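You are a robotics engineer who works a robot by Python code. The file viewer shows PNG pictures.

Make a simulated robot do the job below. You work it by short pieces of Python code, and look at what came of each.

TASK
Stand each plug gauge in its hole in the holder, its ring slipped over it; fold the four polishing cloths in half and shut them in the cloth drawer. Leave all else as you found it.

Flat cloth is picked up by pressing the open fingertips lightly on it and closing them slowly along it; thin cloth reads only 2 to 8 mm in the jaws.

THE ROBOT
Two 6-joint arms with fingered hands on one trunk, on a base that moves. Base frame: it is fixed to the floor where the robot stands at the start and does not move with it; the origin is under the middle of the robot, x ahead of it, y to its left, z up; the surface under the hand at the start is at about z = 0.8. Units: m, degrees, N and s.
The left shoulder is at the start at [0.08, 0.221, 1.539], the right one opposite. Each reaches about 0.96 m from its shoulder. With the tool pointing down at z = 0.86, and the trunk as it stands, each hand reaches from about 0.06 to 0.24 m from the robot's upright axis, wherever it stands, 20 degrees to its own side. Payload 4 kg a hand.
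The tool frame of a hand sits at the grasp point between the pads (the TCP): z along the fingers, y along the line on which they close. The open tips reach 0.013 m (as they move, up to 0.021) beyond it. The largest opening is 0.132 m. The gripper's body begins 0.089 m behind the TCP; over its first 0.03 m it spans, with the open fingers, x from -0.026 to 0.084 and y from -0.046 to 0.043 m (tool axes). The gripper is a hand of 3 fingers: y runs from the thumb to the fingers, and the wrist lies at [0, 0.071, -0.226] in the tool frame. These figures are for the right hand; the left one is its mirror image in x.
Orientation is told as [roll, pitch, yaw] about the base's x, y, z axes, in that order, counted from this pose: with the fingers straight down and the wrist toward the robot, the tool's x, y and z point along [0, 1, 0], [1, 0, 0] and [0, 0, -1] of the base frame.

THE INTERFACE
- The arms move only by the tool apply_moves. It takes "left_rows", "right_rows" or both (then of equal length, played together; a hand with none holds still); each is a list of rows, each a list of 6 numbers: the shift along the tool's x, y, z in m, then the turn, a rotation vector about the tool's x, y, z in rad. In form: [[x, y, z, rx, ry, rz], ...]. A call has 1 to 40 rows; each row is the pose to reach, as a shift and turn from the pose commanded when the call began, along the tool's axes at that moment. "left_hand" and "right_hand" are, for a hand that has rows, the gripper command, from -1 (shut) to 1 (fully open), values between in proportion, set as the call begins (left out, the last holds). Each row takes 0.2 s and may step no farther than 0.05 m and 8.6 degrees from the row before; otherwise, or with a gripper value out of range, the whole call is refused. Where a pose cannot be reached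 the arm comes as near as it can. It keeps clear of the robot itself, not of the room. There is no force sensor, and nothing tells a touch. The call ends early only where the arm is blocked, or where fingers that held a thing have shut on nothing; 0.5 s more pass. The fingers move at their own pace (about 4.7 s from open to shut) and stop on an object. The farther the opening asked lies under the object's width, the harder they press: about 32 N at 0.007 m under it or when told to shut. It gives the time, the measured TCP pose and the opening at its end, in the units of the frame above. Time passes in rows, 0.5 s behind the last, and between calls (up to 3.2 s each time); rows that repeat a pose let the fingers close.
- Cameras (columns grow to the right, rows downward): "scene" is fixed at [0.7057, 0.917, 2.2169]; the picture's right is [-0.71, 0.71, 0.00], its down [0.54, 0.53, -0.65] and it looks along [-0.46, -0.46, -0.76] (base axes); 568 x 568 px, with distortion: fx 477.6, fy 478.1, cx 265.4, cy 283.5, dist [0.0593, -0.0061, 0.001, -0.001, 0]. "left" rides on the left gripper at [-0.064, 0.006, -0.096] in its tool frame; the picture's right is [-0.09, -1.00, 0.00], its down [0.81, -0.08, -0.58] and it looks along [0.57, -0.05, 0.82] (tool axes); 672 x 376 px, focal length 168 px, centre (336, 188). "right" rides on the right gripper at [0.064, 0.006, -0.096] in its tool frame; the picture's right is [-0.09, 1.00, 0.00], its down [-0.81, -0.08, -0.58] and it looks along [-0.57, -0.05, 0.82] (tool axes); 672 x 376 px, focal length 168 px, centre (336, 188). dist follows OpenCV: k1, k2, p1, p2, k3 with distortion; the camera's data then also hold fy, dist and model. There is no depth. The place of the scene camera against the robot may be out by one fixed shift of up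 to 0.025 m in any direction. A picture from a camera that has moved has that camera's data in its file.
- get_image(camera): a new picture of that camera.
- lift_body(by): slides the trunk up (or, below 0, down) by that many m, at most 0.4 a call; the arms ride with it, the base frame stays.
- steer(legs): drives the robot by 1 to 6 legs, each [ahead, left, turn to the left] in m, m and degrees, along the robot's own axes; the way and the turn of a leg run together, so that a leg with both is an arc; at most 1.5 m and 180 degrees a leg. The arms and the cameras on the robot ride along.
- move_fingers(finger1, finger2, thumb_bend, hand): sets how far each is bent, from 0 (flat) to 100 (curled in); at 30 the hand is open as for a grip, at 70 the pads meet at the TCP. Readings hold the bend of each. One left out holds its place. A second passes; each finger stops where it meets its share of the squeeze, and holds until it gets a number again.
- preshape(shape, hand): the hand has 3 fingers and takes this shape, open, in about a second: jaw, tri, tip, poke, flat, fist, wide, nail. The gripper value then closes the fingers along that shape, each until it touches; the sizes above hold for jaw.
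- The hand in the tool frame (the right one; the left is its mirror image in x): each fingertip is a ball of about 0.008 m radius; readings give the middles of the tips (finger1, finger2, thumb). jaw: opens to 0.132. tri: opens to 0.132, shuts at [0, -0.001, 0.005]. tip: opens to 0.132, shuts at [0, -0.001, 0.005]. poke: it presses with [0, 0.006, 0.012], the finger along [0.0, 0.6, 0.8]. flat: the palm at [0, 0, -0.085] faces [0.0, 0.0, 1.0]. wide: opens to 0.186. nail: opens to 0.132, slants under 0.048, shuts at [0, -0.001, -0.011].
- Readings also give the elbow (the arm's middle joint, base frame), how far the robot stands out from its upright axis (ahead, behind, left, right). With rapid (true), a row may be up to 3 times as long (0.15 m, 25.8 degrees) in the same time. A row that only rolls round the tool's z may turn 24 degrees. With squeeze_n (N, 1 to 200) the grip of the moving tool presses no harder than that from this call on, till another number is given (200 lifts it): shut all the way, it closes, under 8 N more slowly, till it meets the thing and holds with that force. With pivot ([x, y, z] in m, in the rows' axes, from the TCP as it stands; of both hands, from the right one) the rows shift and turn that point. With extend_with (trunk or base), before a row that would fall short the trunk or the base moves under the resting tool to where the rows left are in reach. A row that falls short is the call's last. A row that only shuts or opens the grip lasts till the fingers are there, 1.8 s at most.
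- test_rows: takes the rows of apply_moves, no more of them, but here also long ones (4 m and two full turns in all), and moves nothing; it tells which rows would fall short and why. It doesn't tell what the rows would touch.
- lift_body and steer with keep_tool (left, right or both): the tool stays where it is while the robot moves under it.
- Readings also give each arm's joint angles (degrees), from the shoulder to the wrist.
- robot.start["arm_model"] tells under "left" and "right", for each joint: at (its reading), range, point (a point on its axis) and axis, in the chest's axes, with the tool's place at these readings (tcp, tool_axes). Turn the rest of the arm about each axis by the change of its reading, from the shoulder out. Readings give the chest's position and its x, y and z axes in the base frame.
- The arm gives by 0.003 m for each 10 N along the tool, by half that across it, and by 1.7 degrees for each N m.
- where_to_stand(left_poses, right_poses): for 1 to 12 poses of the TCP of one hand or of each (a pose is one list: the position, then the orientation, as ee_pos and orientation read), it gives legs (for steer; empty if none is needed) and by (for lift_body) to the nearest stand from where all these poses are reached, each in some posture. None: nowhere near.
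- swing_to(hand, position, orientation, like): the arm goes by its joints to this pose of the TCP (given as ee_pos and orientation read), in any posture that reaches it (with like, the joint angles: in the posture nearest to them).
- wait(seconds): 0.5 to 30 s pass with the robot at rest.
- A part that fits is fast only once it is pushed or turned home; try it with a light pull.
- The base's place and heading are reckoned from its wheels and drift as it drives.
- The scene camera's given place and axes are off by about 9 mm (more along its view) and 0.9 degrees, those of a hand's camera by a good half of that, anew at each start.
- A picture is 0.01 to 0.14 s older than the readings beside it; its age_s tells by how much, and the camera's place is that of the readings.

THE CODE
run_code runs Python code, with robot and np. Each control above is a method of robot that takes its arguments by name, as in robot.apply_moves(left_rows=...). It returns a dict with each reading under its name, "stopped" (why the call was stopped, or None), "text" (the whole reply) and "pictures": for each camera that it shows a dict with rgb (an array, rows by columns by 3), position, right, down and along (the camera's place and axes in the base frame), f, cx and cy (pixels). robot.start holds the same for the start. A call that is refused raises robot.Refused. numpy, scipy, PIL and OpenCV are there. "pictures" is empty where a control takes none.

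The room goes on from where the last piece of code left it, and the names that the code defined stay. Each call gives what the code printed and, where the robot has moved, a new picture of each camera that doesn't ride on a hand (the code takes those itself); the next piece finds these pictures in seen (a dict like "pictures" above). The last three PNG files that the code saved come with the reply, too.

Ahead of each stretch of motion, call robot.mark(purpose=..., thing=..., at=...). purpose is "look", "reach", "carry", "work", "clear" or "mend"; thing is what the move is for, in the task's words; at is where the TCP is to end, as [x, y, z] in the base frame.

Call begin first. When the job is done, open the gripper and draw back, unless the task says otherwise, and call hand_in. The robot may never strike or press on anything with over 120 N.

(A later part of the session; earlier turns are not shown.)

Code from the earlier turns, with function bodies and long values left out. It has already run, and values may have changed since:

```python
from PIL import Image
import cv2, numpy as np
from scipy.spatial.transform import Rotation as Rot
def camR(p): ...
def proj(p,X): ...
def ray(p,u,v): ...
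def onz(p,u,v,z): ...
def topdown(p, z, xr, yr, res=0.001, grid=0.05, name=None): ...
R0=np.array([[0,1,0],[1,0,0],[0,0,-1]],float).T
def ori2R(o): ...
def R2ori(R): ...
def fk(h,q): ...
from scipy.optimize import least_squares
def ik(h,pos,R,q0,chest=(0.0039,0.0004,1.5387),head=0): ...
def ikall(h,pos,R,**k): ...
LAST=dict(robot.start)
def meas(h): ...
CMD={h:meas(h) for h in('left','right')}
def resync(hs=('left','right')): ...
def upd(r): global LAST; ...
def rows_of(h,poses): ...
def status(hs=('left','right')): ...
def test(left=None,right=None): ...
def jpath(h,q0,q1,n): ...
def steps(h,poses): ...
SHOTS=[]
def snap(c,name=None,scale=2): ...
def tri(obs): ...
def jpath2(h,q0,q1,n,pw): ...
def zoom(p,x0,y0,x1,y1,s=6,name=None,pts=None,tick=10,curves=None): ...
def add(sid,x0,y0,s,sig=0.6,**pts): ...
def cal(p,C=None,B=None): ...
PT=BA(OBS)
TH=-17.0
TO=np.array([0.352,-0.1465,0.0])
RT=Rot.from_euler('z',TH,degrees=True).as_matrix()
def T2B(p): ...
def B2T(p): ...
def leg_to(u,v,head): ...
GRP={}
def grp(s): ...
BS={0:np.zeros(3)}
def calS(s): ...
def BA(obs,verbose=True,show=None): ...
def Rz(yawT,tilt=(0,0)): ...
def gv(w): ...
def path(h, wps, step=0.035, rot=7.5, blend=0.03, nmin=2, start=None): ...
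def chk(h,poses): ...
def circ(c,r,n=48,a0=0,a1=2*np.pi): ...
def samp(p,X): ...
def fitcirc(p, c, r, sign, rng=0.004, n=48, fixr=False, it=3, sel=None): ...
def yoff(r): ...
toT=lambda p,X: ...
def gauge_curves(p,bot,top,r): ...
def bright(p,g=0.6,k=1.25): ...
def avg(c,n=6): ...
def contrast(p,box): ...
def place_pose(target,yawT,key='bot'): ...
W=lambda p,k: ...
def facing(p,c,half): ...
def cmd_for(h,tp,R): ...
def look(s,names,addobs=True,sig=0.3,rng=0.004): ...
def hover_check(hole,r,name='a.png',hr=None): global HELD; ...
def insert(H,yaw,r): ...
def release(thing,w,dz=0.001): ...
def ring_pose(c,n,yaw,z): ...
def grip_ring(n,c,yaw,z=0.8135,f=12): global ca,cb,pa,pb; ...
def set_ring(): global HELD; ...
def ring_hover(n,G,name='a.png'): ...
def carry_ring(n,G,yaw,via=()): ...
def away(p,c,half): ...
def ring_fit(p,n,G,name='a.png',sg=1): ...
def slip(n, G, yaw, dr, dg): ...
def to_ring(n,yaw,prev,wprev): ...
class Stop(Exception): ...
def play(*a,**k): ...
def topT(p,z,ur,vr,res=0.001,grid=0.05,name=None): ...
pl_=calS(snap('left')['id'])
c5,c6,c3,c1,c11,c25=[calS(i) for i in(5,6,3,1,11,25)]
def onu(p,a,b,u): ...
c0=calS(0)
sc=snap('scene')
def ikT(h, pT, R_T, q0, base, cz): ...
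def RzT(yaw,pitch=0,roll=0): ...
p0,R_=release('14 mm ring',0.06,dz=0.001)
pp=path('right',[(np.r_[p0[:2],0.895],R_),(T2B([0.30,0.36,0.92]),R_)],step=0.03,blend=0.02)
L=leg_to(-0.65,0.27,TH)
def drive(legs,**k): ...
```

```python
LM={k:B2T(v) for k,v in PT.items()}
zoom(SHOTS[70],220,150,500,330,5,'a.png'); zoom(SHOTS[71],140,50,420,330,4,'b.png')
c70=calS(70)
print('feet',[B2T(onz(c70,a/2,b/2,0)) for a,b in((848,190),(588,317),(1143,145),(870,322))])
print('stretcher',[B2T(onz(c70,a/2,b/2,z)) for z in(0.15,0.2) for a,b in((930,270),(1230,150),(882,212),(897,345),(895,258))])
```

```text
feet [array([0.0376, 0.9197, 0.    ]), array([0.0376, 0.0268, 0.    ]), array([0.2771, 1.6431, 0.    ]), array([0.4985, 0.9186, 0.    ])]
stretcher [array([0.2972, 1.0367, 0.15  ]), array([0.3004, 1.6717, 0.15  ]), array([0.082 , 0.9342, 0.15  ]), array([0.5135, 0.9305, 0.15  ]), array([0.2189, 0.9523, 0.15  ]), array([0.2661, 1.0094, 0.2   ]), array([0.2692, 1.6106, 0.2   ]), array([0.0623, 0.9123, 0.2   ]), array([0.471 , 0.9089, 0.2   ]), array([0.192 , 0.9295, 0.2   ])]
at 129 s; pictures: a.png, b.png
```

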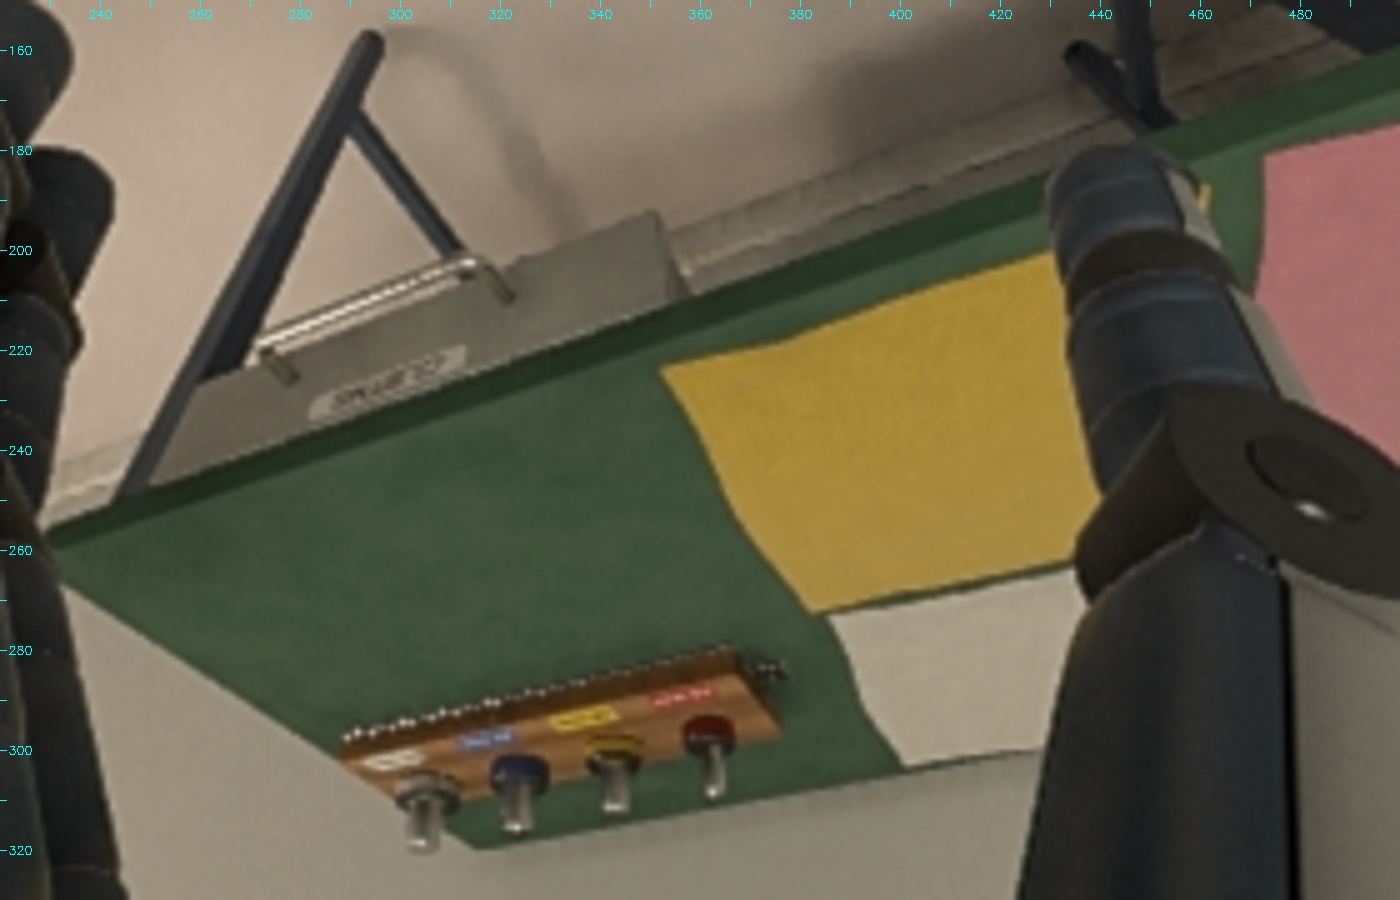

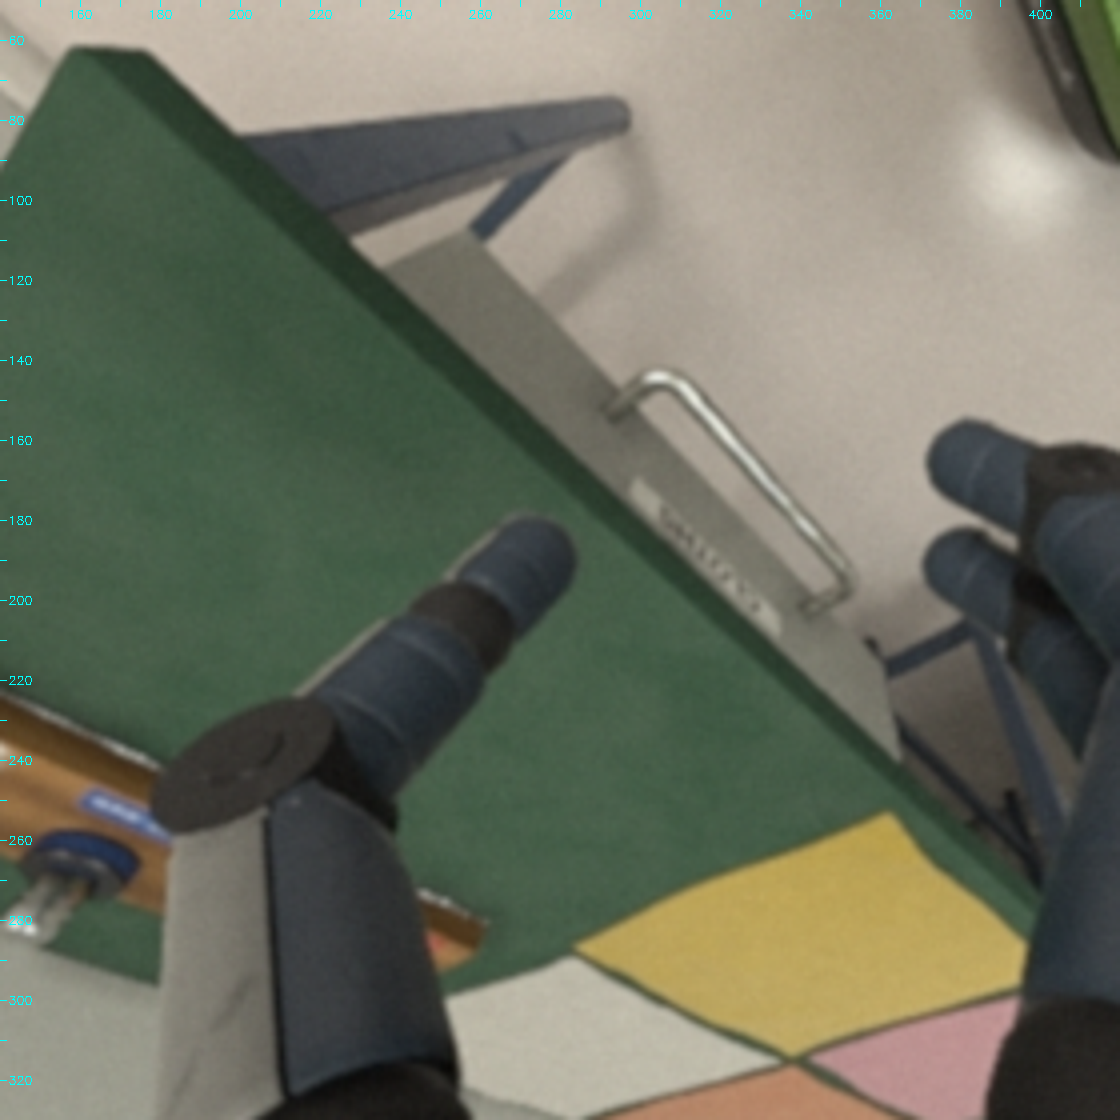

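```python
FR={}  # shot id -> (TO,TH) valid for it
for i in range(70): FR[i]=(TO.copy(),TH)
def setframe(to,th):
    global TO,TH,RT
    TO=np.array([to[0],to[1],0.]); TH=float(th); RT=Rot.from_euler('z',TH,degrees=True).as_matrix()
def register(obs):
    def f(x):
        R=Rot.from_euler('z',x[2],degrees=True).as_matrix()
        return np.concatenate([proj(calS(s),np.r_[x[:2],0]+R@LM[n])[0]-[u,v] for s,n,u,v in obs])
    s=least_squares(f,[TO[0],TO[1],TH],loss='soft_l1',x_scale=[.001,.001,.1]); print('frame',s.x,'res',np.round(s.fun,1)); setframe(s.x[:2],s.x[2])
Z=lambda s,x0,y0,k,**p:[(s,n,x0+a/k,y0+b/k) for n,(a,b) in p.items()]
register(Z(70,220,150,5,Y1=(660,369),Y2=(811,615),W1=(828,617),P1=(1265,157),TNR=(47,547),HFL=(783,735))+Z(71,140,50,4,Y1=(891,811),Y2=(571,946),TNR=(72,47)))
c70,c71=calS(70),calS(71)
for nm,a,b in(('HR',(260,347),(657,374)),('HL',(473,262),(849,585)),('rootR',(293,381),(612,415)),('rootL',(510,298),(804,609)),('lowL',(652,210),(880,660))):
    X,e=tri([(c70,220+a[0]/5,150+a[1]/5),(c71,140+b[0]/4,50+b[1]/4)]); print(nm,B2T(X),e)
print('lowR',onu(c71,140+466/4,50+227/4,0.002),'edge low',onu(c71,140+148/4,50+52/4,0.002))
# bar line from many views
def bar_pts(p,pts,u): return [onu(p,a,b,u) for a,b in pts]
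for u in(-0.03,-0.035,-0.04):
    print(u,onu(c70,220+365/5,150+302/5,u),onu(c71,140+760/4,50+472/4,u))
```

```text
frame [  0.3445  -0.1536 -17.3339] res [-0.3  0.4 -0.7 -0.4 -0.6 -0.3 -1.  -0.3 -3.8  3.2 -0.3  0.1 -0.6  0.6  0.5  0.2  0.5  0.6]
HR [-0.0285  0.1804  0.7164] [[0.1, 0.1], [0.1, -0.2]]
HL [-0.032   0.3378  0.7196] [[0.2, 0.3], [0.2, -0.3]]
rootR [0.003  0.1822 0.7187] [[-0.1, -0.1], [-0.1, 0.2]]
rootL [0.0033 0.3412 0.7147] [[-0.2, -0.3], [-0.2, 0.3]]
lowL [0.0037 0.4362 0.6811] [[-0.2, -0.3], [-0.2, 0.3]]
lowR [0.002  0.0843 0.6924] edge low [0.002  0.0089 0.7753]
-0.03 [-0.03    0.2596  0.7134] [-0.03    0.2563  0.7034]
-0.035 [-0.035   0.2649  0.7208] [-0.035   0.2501  0.7179]
-0.04 [-0.04    0.2702  0.7281] [-0.04    0.244   0.7325]
at 129 s; pictures: none, as the robot has not moved
```

```python
def RTl(yaw,pitch=0): return RT@RzT(yaw,pitch)
BAR=np.array([-0.034,0.26,0.718]); Rh=RTl(180,62)
pre=T2B(BAR)-Rh[:,2]*0.05
pp=path('right',[(T2B([-0.12,0.25,0.83]),RTl(166,30)),(pre,Rh)],step=0.03,rot=6.5,blend=0.05)
print(steps('right',pp))
full=pp+[(T2B(BAR+[-d,0,0]),Rh) for d in np.arange(0,0.33,0.04)]
chk('right',full); test(right=full)
```

```text
[0.0215 6.3211]
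[-0.095  0.186  0.912] [ -24.   12.    0.  104.  -31.  -87. -134.] 0.0
[-0.1    0.199  0.896] [ -27.    8.    0.  106.  -35.  -80. -131.] 0.0
[-0.105  0.212  0.879] [ -30.    4.    0.  106.  -39.  -73. -127.] 0.0
[-0.11   0.224  0.863] [ -33.    1.    0.  105.  -44.  -66. -122.] 0.0
[-0.114  0.236  0.846] [ -36.   -2.    0.  103.  -51.  -59. -115.] 0.0
[-0.115  0.245  0.83 ] [ -38.   -4.    0.   99.  -59.  -53. -107.] 0.0
[-0.111  0.251  0.814] [-40.  -5.   0.  94. -71. -49. -96.] 0.0
[-0.105  0.254  0.798] [-41.  -5.   0.  88. -84. -46. -84.] 0.0
[-0.097  0.255  0.782] [-41.  -4.   0.  80. -99. -46. -70.] 0.0
[-0.09   0.257  0.766] [ -41.   -2.    0.   71. -114.  -48.  -56.] 0.0
[-0.082  0.259  0.75 ] [ -40.    2.    0.   59. -128.  -54.  -44.] 0.0
[-0.078  0.26   0.741] [ -40.    5.    0.   52. -133.  -59.  -38.] 0.0
[-0.034  0.26   0.718] [ -36.   18.    0.   26. -142.  -65.  -26.] 0.0
[-0.074  0.26   0.718] [ -39.   10.    0.   40. -137.  -63.  -32.] 0.0
[-0.114  0.26   0.718] [ -44.    4.    0.   48. -132.  -64.  -37.] 0.0
[-0.154  0.26   0.718] [ -50.   -1.    0.   54. -127.  -67.  -41.] 0.0
[-0.194  0.26   0.718] [ -57.   -5.    0.   58. -121.  -72.  -44.] 0.0
[-0.234  0.26   0.718] [ -65.   -8.    0.   61. -116.  -77.  -47.] 0.0
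[-0.274  0.26   0.718] [ -74.  -10.    0.   63. -109.  -84.  -50.] 0.0
[-0.314  0.26   0.718] [ -85.  -11.    0.   64. -103.  -92.  -52.] 0.0
[-0.354  0.26   0.718] [ -96.  -11.    0.   64.  -97. -101.  -54.] 0.0
every row is in reach
right fingertips at the last pose, as now bent (base frame): [[0.067, 0.193, 0.679], [0.074, 0.216, 0.679], [0.107, 0.193, 0.754]]
at 129 s; pictures: scene
```

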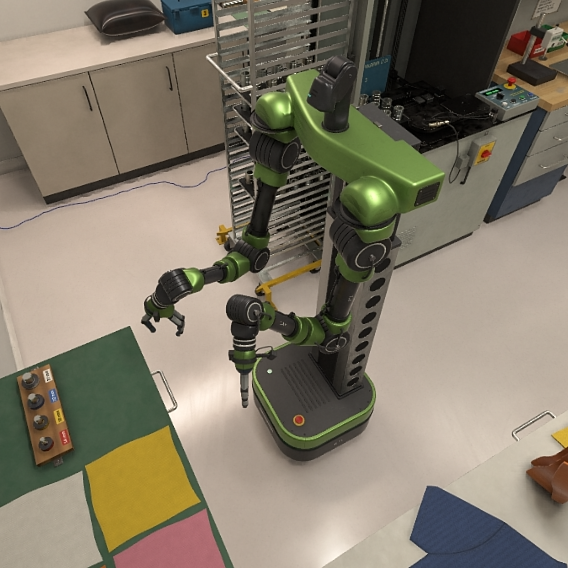

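```python
robot.mark(purpose='reach',thing='cloth drawer handle',at=T2B(BAR).tolist())
play(right=pp,rh=gv(0.038),squeeze_n=200); p=calS(snap('right')['id']); print(LAST['right_fingertips'])
line=[T2B([BAR[0],v,BAR[2]]) for v in np.linspace(0.18,0.34,17)]
zoom(p,180,30,500,300,4,'a.png',curves=[proj(p,line),proj(p,[T2B([0.002,v,0.8]) for v in np.linspace(0.1,0.6,40)])]);
```

```text
right pos [0.3467 0.1179 0.7415] ori [-0.4, 62.0, 162.3] w 0.0384 err(mm) [-0.7  0.1  0. ] q [-40.0, 4.2, 0.0, 53.0, -133.5, -58.4, -38.4]
t 132.4 stopped None base [-0.1916, 0.2981, -18.0] chest [-0.19, 0.2975, 1.374]
shot 72 right
[[0.0117, 0.0271, 0.0048], [-0.0119, 0.0268, 0.005], [0.0003, -0.0269, 0.0039]]
at 132 s; pictures: scene, a.png
```

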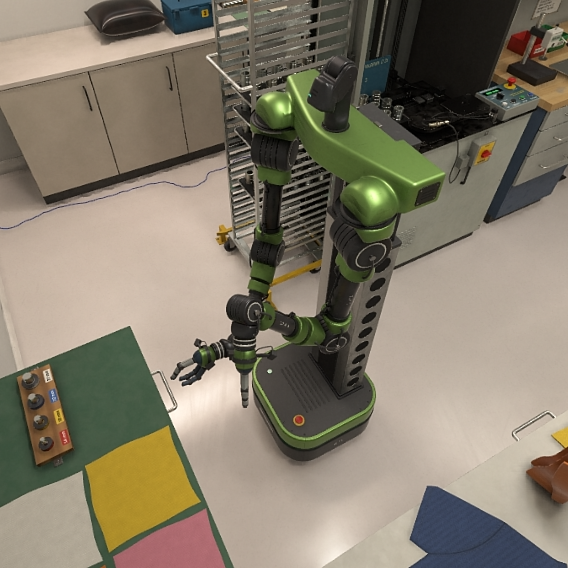

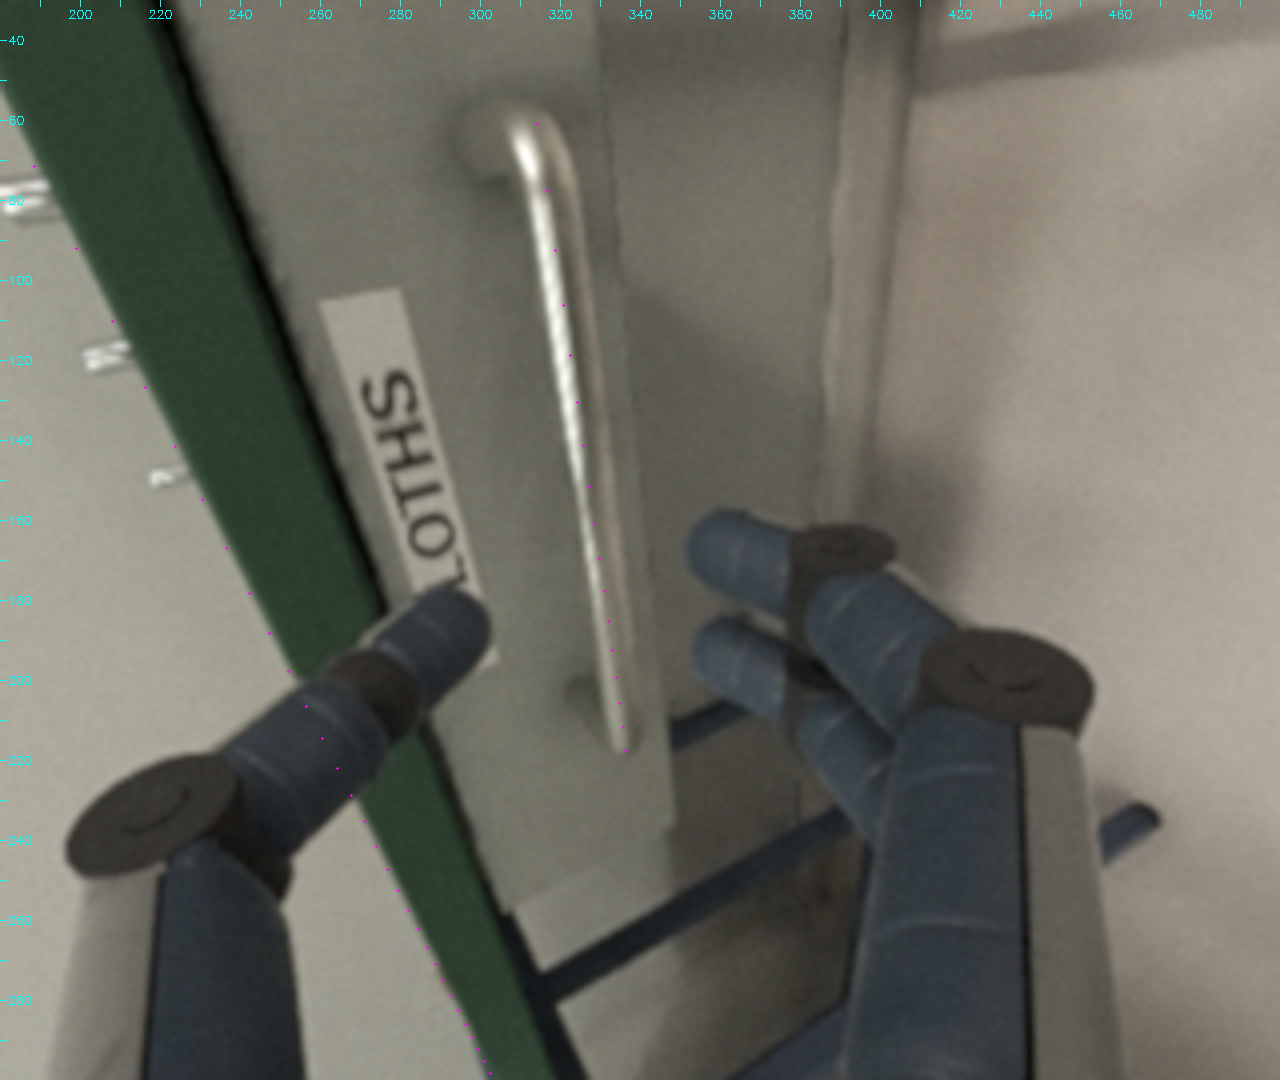

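```python
gp=T2B(BAR)+Rh[:,2]*0.005
pp=path('right',[(gp,Rh)],step=0.022)
play(right=pp,quiet=True)
play(right=[(gp,Rh)]*2,rh=-1,squeeze_n=25); print(LAST['right_fingertips']); pa=snap('right')
if LAST['right_width']<0.016:
    end=gp+RT@[-0.18,0,0]
    robot.mark(purpose='work',thing='cloth drawer',at=(gp+RT@[-0.30,0,0]).tolist())
    play(right=path('right',[(end,Rh)],step=0.022)); print(LAST['right_fingertips'])
snap('left','b.png'); pb=snap('right')
Image.fromarray(np.hstack([zoom(pa,240,100,420,260,4),zoom(pb,240,100,420,260,4)])).save('a.png')
```

```text
right pos [0.3938 0.1035 0.7152] ori [-0.5, 61.9, 162.2] w 0.0012 err(mm) [ 0.1  0.1 -0.5] q [-35.2, 20.1, 0.0, 23.1, -142.8, -66.4, -24.8]
t 136.7 stopped None base [-0.1916, 0.2981, -18.0] chest [-0.1892, 0.2974, 1.3739]
[[0.0118, 0.0006, 0.0023], [-0.0127, 0.0009, 0.003], [0.0005, -0.0025, -0.0011]]
shot 73 right
right pos [0.2225 0.156  0.715 ] ori [-0.6, 62.0, 162.1] w 0.0006 err(mm) [ 0.6 -1.  -0.7] q [-59.4, -6.2, 0.0, 58.7, -119.6, -74.0, -44.6]
t 139.2 stopped None base [-0.1916, 0.2981, -17.9] chest [-0.1902, 0.2973, 1.374]
[[0.0118, 0.0006, 0.0023], [-0.0127, 0.0009, 0.003], [-0.0004, -0.0006, -0.001]]
shot 74 left
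shot 75 right
at 139 s; pictures: scene, b.png, a.png
```

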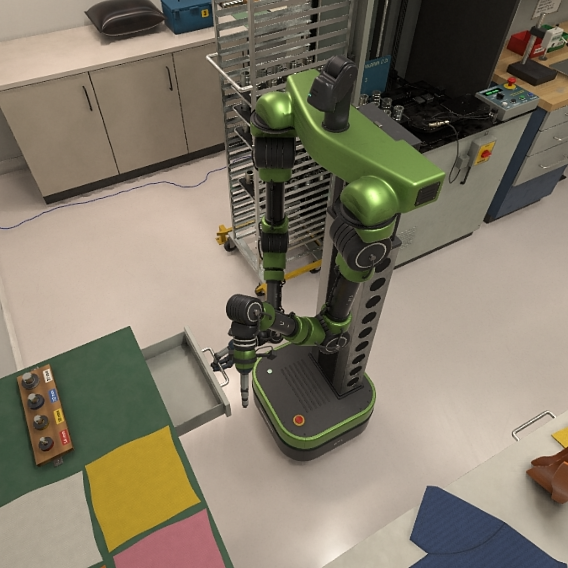

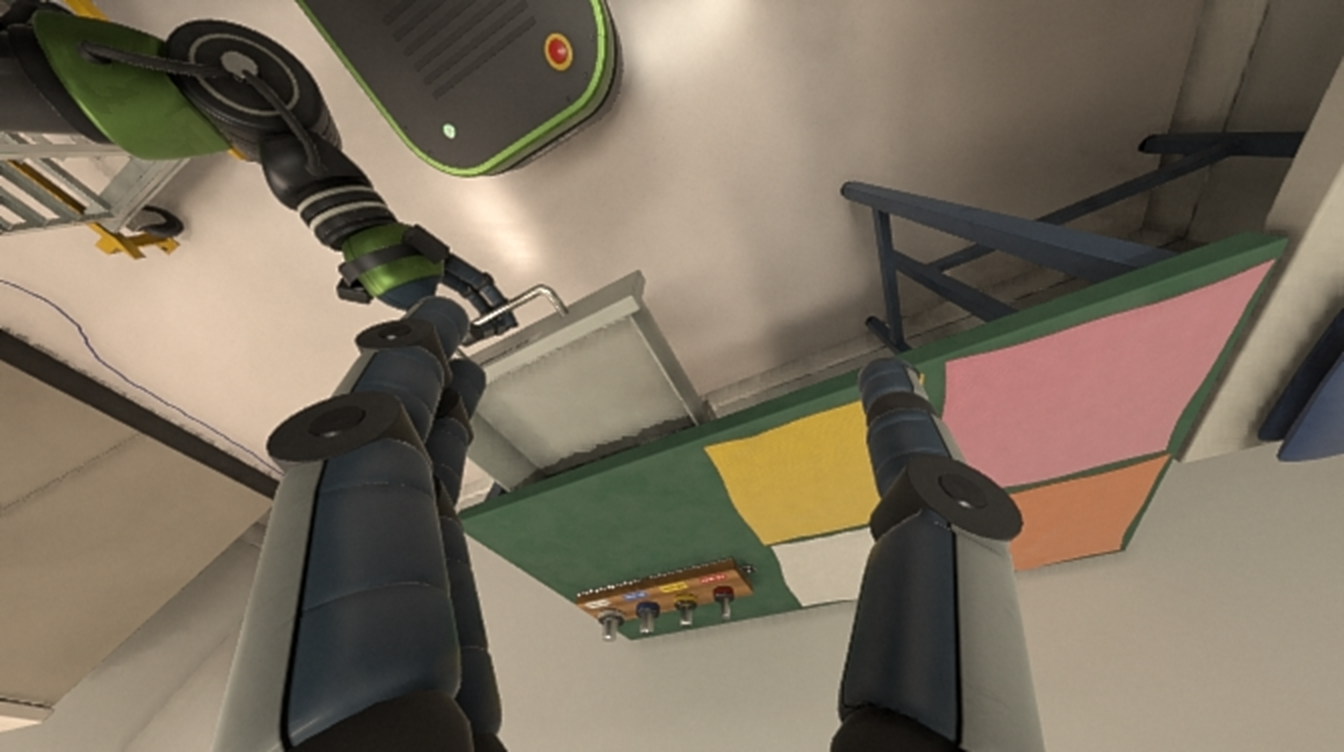

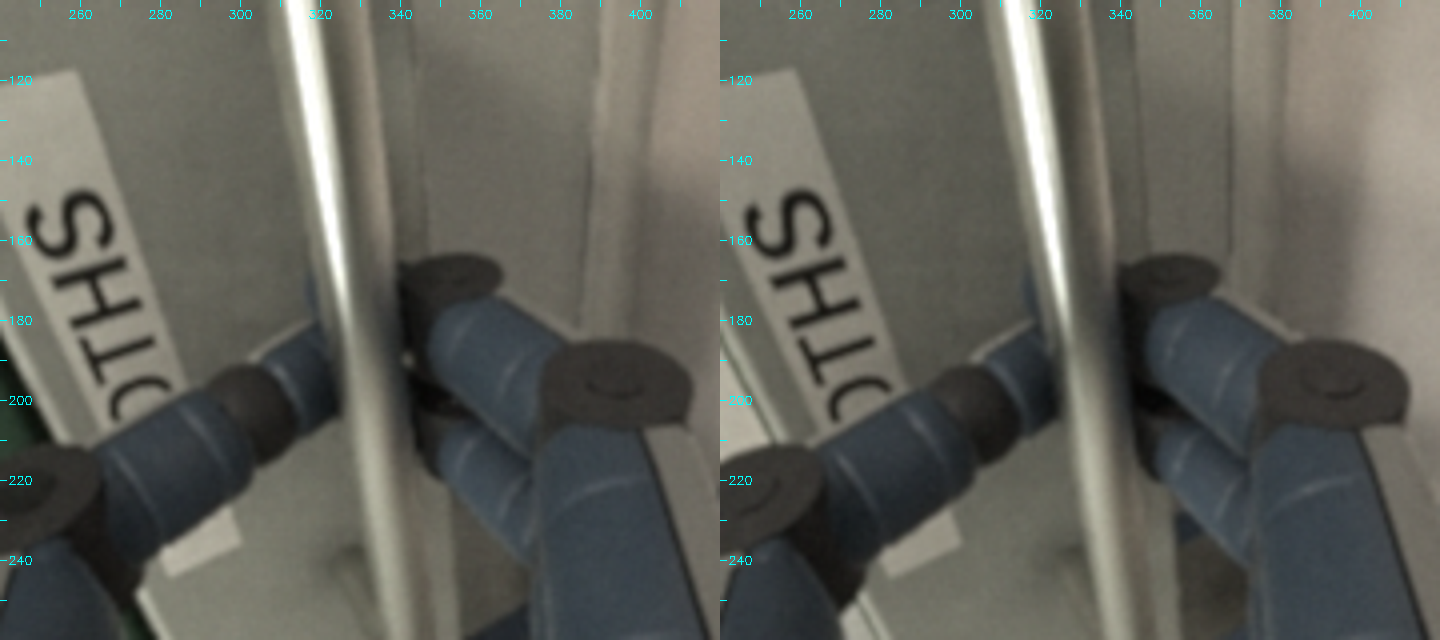

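```python
end=gp+RT@[-0.24,0,0]
play(right=path('right',[(end,Rh)],step=0.014),rh=-1,squeeze_n=9); print(LAST['right_fingertips'])
pl_=calS(snap('left')['id']); zoom(pl_,210,100,400,270,6,'a.png')
sc=snap('scene'); zoom(sc,120,300,270,450,7,'b.png');
```

```text
right pos [0.1617 0.1765 0.7199] ori [-0.5, 62.6, 162.2] w 0.0 err(mm) [-2.9  1.6  4.2] q [-73.6, -10.0, 0.0, 62.6, -110.4, -84.5, -49.5]
t 141.0 stopped None base [-0.1961, 0.2994, -17.9] chest [-0.1941, 0.2985, 1.3743]
[[0.0117, -0.001, 0.003], [-0.0126, -0.0011, 0.0022], [-0.0001, -0.0108, 0.004]]
shot 76 left
shot 77 scene
at 141 s; pictures: scene, a.png, b.png
```

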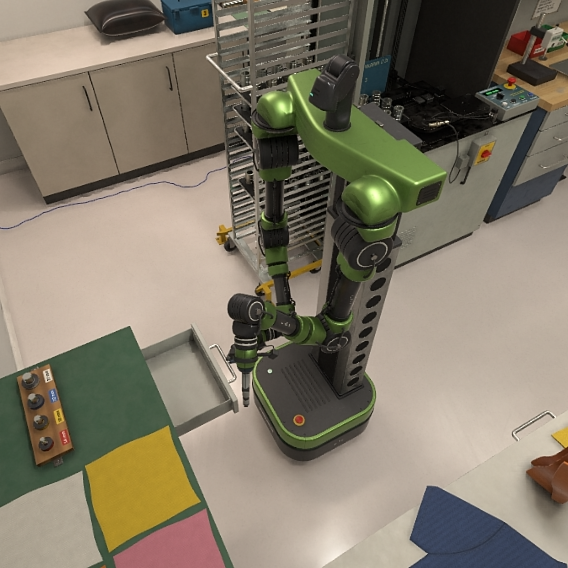

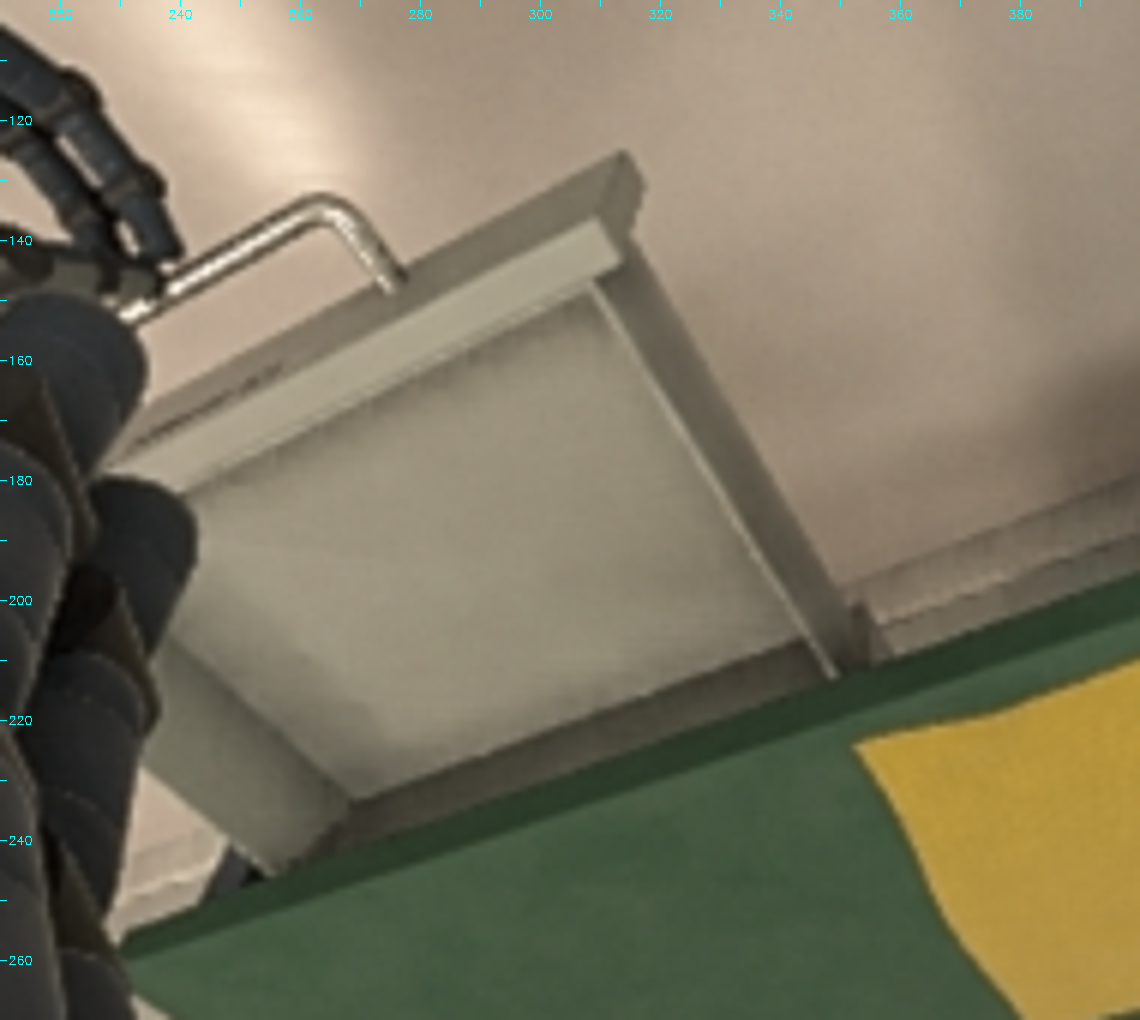

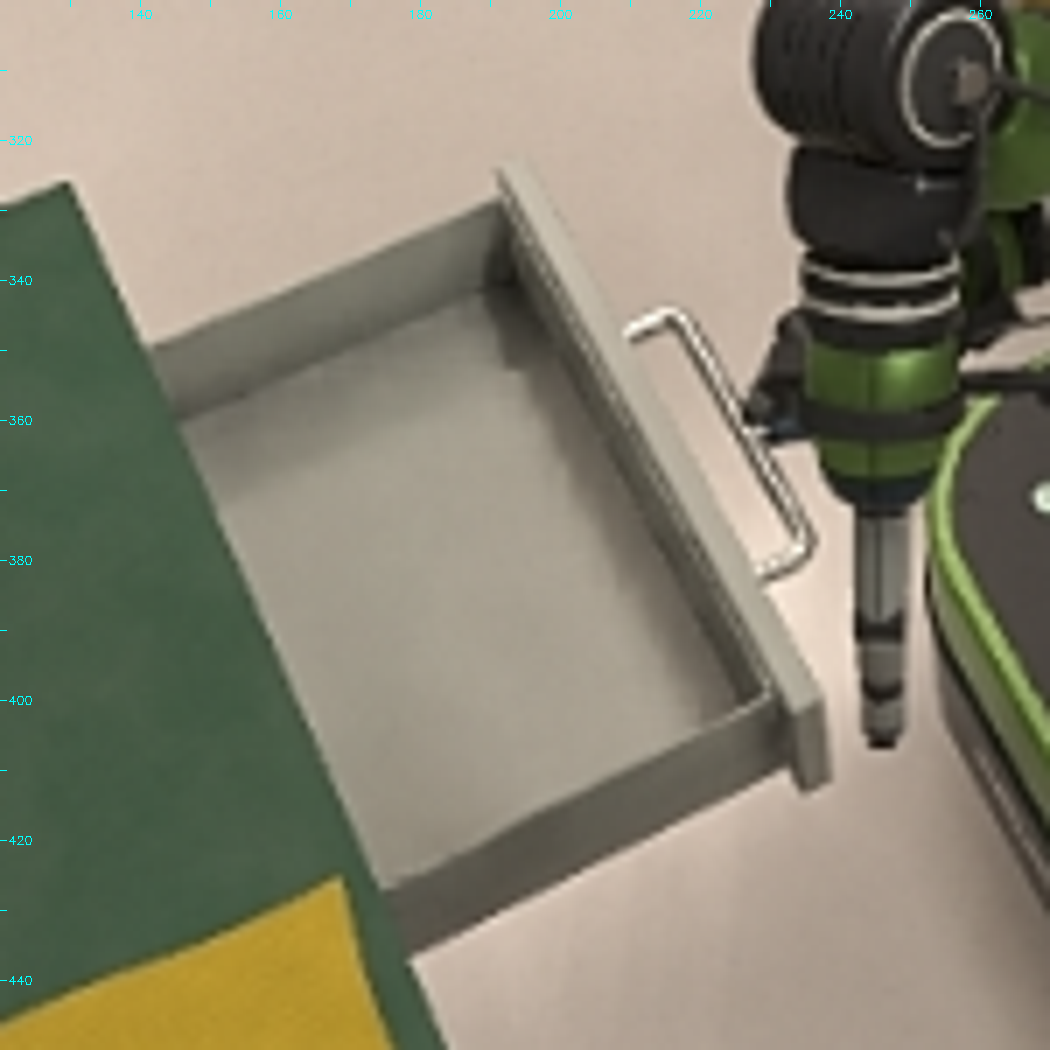

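```python
FR0=FR[0]
def camT(s):
    p=SHOTS[s]
    if p['cam']=='scene': q=cal(p,None,BS[0]); to,th=FR0
    else: q=calS(s); to,th=FR.get(s,(TO,TH))
    R=Rot.from_euler('z',th,degrees=True).as_matrix(); q=dict(q); q['position']=R.T@(q['position']-to)
    for k in('right','down','along'): q[k]=R.T@q[k]
    return q
a,b=camT(76),camT(77)
A=lambda x,y:(a,210+x/6,100+y/6); B_=lambda x,y:(b,120+x/7,300+y/7)
print('front top L outer',tri([A(594,216),B_(822,700)])); print('front top L inner',tri([A(622,262),B_(792,712)]))
print('front low L outer',tri([A(624,150),B_(832,780)]))
print('wall top L front',tri([A(592,283),B_(772,685)])); print('handle L',tri([A(325,205),B_(808,548)]))
for z in(0.755,0.765): print('walls top',z,onz(*A(836,676),z),onz(*A(272,875),z),onz(*B_(500,200),z),onz(*B_(150,347),z),onz(*B_(385,888),z))
for z in(0.68,0.69,0.70): print('floor',z,onz(*A(352,801),z),onz(*A(800,638),z),onz(*A(175,640),z),onz(*B_(482,290),z),onz(*B_(183,422),z))
print('table edge',onz(*B_(183,422),0.8),onz(*A(853,745),0.802),LM['Y1'])
p=snap('right','a.png'); print(B2T(meas('right')[0]))
```

```text
front top L outer (array([-0.2175,  0.4353,  0.7646]), [[-0.1, 0.1], [0.1, 0.1]])
front top L inner (array([-0.2016,  0.4371,  0.7705]), [[-0.2, 0.2], [0.1, 0.1]])
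front low L outer (array([-0.2174,  0.4369,  0.685 ]), [[0.1, -0.1], [-0.1, -0.1]])
wall top L front (array([-0.1994,  0.4231,  0.772 ]), [[-0.7, 0.9], [0.5, 0.5]])
handle L (array([-0.2548,  0.3363,  0.7204]), [[0.2, -0.1], [-0.1, -0.2]])
walls top 0.755 [0.014  0.4222 0.755 ] [0.0162 0.0883 0.755 ] [-0.194   0.0931  0.755 ] [-0.0036  0.093   0.755 ] [-0.0056  0.419   0.755 ]
walls top 0.765 [0.005  0.4254 0.765 ] [0.0071 0.1015 0.765 ] [-0.1924  0.1001  0.765 ] [-0.0033  0.1     0.765 ] [-0.0053  0.4238  0.765 ]
floor 0.68 [0.0482 0.0858 0.68  ] [0.0474 0.3917 0.68  ] [-0.0998  0.0848  0.68  ] [-0.1749  0.0905  0.68  ] [-0.0062  0.0926  0.68  ]
floor 0.69 [0.04   0.0966 0.69  ] [0.0392 0.3951 0.69  ] [-0.1044  0.0957  0.69  ] [-0.1735  0.0972  0.69  ] [-0.0059  0.0993  0.69  ]
floor 0.7 [0.0318 0.1074 0.7   ] [0.031  0.3984 0.7   ] [-0.109   0.1065  0.7   ] [-0.1721  0.104   0.7   ] [-0.0056  0.1061  0.7   ]
table edge [-0.0026  0.1733  0.8   ] [0.0107 0.4281 0.802 ] [0.0115 0.4281 0.8024]
shot 78 right
[-0.2729  0.2607  0.7199]
at 141 s; pictures: a.png
```

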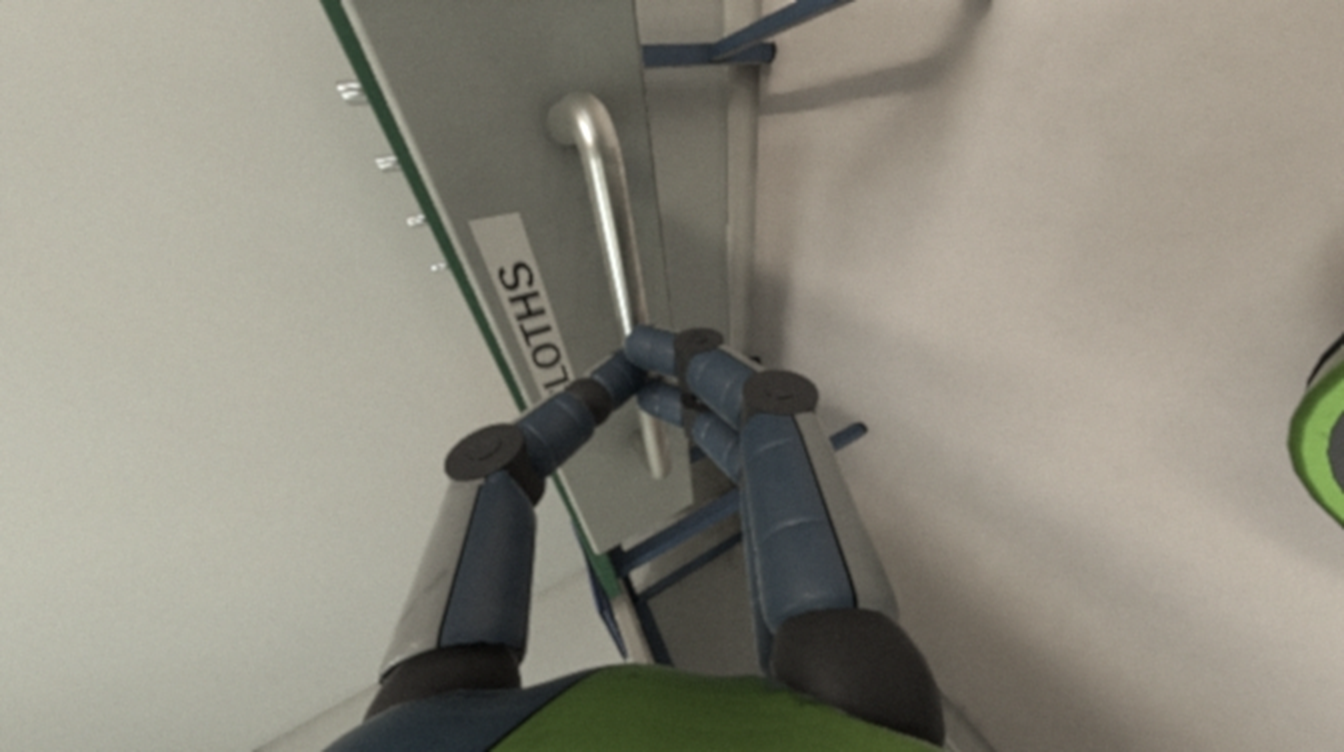

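```python
HS=0.088
QS=[-20,0,0,110,-15,-70,-160]
def pairT(u,v,z,pitch=0,yr=180,yl=180,hs=None):
    hs=hs or HS
    return {'right':(np.array([u,v-hs,z]),RzT(yr,pitch)),'left':(np.array([u,v+hs,z]),RzT(yl,pitch))}
for nm,base,P_ in [('yellow',(-0.33,0.551,0),pairT(0.139,0.551,0.812)),('yellow up',(-0.33,0.551,0),pairT(0.139,0.551,0.96)),
   ('white',(-0.31,0.555,0),pairT(0.403,0.555,0.812)),('pink',(-0.33,0.76,0),pairT(0.13,0.817,0.812)),('orange',(-0.31,0.76,0),pairT(0.403,0.82,0.812,yl=-170)),('orange2',(-0.31,0.75,6),pairT(0.403,0.82,0.812)),
   ('drawer hi',(-0.6,0.26,0),pairT(-0.13,0.26,0.95)),('drawer td',(-0.6,0.26,0),pairT(-0.185,0.26,0.8)),('drawer end',(-0.6,0.26,0),pairT(-0.09,0.26,0.712,-15))]:
    print(nm,[(np.round(q).astype(int).tolist(),round(e,3)) for q,e in[ikT(h,*P_[h],QS,base,1.374) for h in('left','right')]])
# finger geometry from the picture at shut
p=calS(78); o=toT(p,p['position'])
for nm,(a_,b_),x in(('thumb knuckle',(243,227),0.012),('thumb distal joint',(293,200),0.008),('f1 knuckle',(390,196),0.024),('f1 distal',(349,171),0.021),('thumb base',(222,325),0.012)):
    d=p['tR'].T@ray(p,a_,b_); print(nm,o+d*(x-o[0])/d[0])
bx=B2T(LAST['robot x, y, heading'][:2]+[0]); hd=LAST['robot x, y, heading'][2]-TH; print(bx,hd)
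def localB(x,y,z,yaw=180,pitch=0):
    bx,by,bh=LAST['robot x, y, heading']; Rb=Rot.from_euler('z',bh,degrees=True).as_matrix()
    return np.array([bx,by,0])+Rb@[x,y,z],Rb@RzT(yaw,pitch)
p0,R_=CMD['right']
pr=path('right',[(p0+RT@[-0.025,0,0.015],R_),(T2B([-0.29,0.235,0.82]),RTl(178,32)),localB(0.468,-HS,0.89)],step=0.028,rot=6,blend=0.04)
pl=path('left',[localB(0.468,HS,0.89)],step=0.028,rot=5)
print(len(pr),len(pl),steps('right',pr),steps('left',pl))
chk('right',pr); chk('left',pl); test(pl,pr)
```

```text
yellow [([-23, -5, 0, 108, -16, -66, -156], np.float64(0.0)), ([-23, -5, 0, 108, -16, -66, -156], np.float64(0.0))]
yellow up [([-23, 2, 0, 126, -14, -91, -163], np.float64(0.0)), ([-23, 3, 0, 126, -14, -91, -162], np.float64(0.0))]
white [([-13, 33, 0, 56, -11, -50, -163], np.float64(0.0)), ([-13, 33, 0, 56, -11, -50, -163], np.float64(0.0))]
pink [([-14, -9, 0, 112, -10, -64, -165], np.float64(0.0)), ([-32, -3, 0, 105, -21, -69, -147], np.float64(0.0))]
orange [([-9, 31, 0, 59, -15, -53, -156], np.float64(0.0)), ([-19, 37, 0, 49, -16, -49, -155], np.float64(0.0))]
orange2 [([-13, 36, 0, 51, -6, -47, -171], np.float64(0.0)), ([-14, 32, 0, 57, -16, -52, -155], np.float64(0.0))]
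drawer hi [([-23, 2, 0, 125, -14, -89, -162], np.float64(0.0)), ([-23, 2, 0, 125, -14, -89, -162], np.float64(0.0))]
drawer td [([-27, -13, 0, 113, -18, -65, -151], np.float64(0.0)), ([-27, -13, 0, 113, -19, -65, -151], np.float64(0.0))]
drawer end [([-18, 10, 0, 76, -8, -62, -160], np.float64(0.0)), ([-18, 10, 0, 76, -8, -62, -160], np.float64(0.0))]
thumb knuckle [ 0.012  -0.0406 -0.0427]
thumb distal joint [ 0.008  -0.0203 -0.0185]
f1 knuckle [ 0.024   0.0335 -0.0422]
f1 distal [ 0.021   0.0169 -0.0107]
thumb base [ 0.012  -0.0284 -0.0838]
[-0.651   0.2714  0.    ] -0.5661332333321134
13 14 [0.0247 5.6953] [0.0147 4.6231]
[-0.281  0.26   0.722] [ -75.  -11.    0.   65. -109.  -85.  -51.] 0.0
[-0.294  0.258  0.738] [ -77.  -14.    0.   73. -105.  -84.  -56.] 0.0
[-0.293  0.253  0.754] [ -75.  -18.    0.   84. -100.  -78.  -63.] 0.0
[-0.292  0.249  0.771] [-73. -21.   0.  93. -94. -73. -71.] 0.0
[-0.292  0.244  0.788] [-69. -24.   0. 101. -87. -68. -79.] 0.0
[-0.29   0.239  0.805] [-65. -25.   0. 108. -78. -65. -88.] 0.0
[-0.282  0.232  0.82 ] [-59. -25.   0. 114. -69. -61. -99.] 0.0
[-0.268  0.224  0.834] [ -51.  -24.    0.  118.  -57.  -58. -112.] 0.0
[-0.25   0.214  0.846] [ -43.  -21.    0.  121.  -44.  -58. -126.] 0.0
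[-0.231  0.204  0.859] [ -36.  -17.    0.  122.  -33.  -62. -139.] 0.0
[-0.212  0.194  0.871] [ -30.  -11.    0.  122.  -24.  -68. -149.] 0.0
[-0.193  0.184  0.884] [ -25.   -6.    0.  120.  -17.  -75. -157.] 0.0
[-0.184  0.179  0.89 ] [ -23.   -3.    0.  119.  -15.  -79. -159.] 0.0
[-0.224  0.499  0.995] [  -9.    2.    0.  134.  -39. -112. -137.] 0.0
[-0.221  0.488  0.987] [ -10.    1.    0.  134.  -37. -110. -137.] 0.0
[-0.218  0.476  0.978] [ -12.   -0.    0.  133.  -36. -107. -138.] 0.0
[-0.214  0.465  0.97 ] [ -13.   -1.    0.  132.  -34. -104. -139.] 0.0
[-0.211  0.453  0.961] [ -14.   -2.    0.  131.  -32. -101. -141.] 0.0
[-0.207  0.442  0.953] [ -16.   -2.    0.  130.  -30.  -99. -142.] 0.0
[-0.204  0.43   0.945] [ -17.   -3.    0.  129.  -28.  -96. -144.] 0.0
[-0.201  0.418  0.936] [ -18.   -3.    0.  127.  -26.  -93. -146.] 0.0
[-0.197  0.407  0.928] [ -19.   -3.    0.  126.  -24.  -90. -148.] 0.0
[-0.194  0.395  0.919] [ -20.   -3.    0.  125.  -22.  -88. -150.] 0.0
[-0.191  0.384  0.911] [ -21.   -3.    0.  123.  -20.  -85. -152.] 0.0
[-0.187  0.372  0.903] [ -21.   -3.    0.  121.  -18.  -83. -155.] 0.0
[-0.184  0.361  0.894] [ -22.   -3.    0.  120.  -16.  -80. -158.] 0.0
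[-0.182  0.355  0.89 ] [ -23.   -3.    0.  119.  -14.  -79. -159.] 0.0
every row is in reach
left fingertips at the last pose, as now bent (base frame): [[0.21, 0.274, 0.885], [0.202, 0.251, 0.885], [0.348, 0.216, 0.886]]
right fingertips at the last pose, as now bent (base frame): [[0.219, 0.06, 0.887], [0.227, 0.083, 0.888], [0.233, 0.069, 0.886]]
at 141 s; pictures: scene
```

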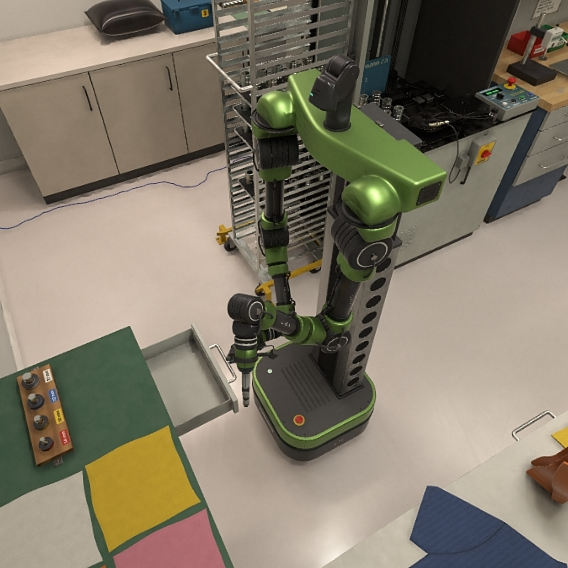

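```python
robot.mark(purpose='reach',thing='yellow polishing cloth',at=T2B([0.139,0.551-HS,0.815]).tolist())
play(pl,pr,lh=gv(0.048),rh=gv(0.048),squeeze_n=200)
s1=snap('left'); s2=snap('right')
for s in(s1,s2): FR[s['id']]=(TO.copy(),TH)
for i in range(70,s1['id']): FR[i]=(TO.copy(),TH)
def mosaic(ids,z,ur,vr,res=0.0006,name='a.png',grid=0.05,vert=False):
    ims=[topdown(camT(i),z,ur,vr,res,grid) for i in ids]; Image.fromarray((np.vstack if vert else np.hstack)(ims)).save(name)
mosaic([s1['id'],s2['id']],0.693,(-0.3,0.1),(0.03,0.5),0.0007,'c.png')
drive([leg_to(-0.329,0.551,TH)])
s1=snap('left','a.png'); s2=snap('right'); mosaic([s1['id'],s2['id']],0.802,(-0.05,0.4),(0.33,0.78),0.0007,'b.png')
```

```text
left pos [0.2762 0.2388 0.8902] ori [0.0, 0.0, 162.2] w 0.0477 err(mm) [-0.1 -0.5  0.2] q [-22.9, -3.4, 0.0, 120.0, -14.9, -79.3, -159.0]
right pos [0.2223 0.0724 0.8903] ori [0.1, 0.0, 162.2] w 0.0477 err(mm) [0.1 0.6 0.3] q [-23.5, -3.2, 0.0, 119.8, -15.1, -79.2, -159.0]
t 145.2 stopped None base [-0.1929, 0.2988, -18.1] chest [-0.1903, 0.297, 1.374]
shot 79 left
shot 80 right
left pos [0.6763 0.4164 0.8899] ori [0.1, -0.1, 162.3] w 0.0477 err(mm) [0. 0. 0.] q [-22.9, -3.5, 0.0, 120.0, -14.9, -79.3, -159.0]
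right pos [0.6231 0.2498 0.89  ] ori [0.1, 0.0, 162.2] w 0.0477 err(mm) [0. 0. 0.] q [-23.5, -3.2, 0.0, 119.7, -15.1, -79.2, -159.0]
t 148.2 stopped None base [0.206, 0.475, -18.4] chest [0.2102, 0.4741, 1.3739]
base T [-0.3195  0.5588  0.    ] -1.0661332333321134
shot 81 left
shot 82 right
at 148 s; pictures: scene, c.png, a.png, b.png
```

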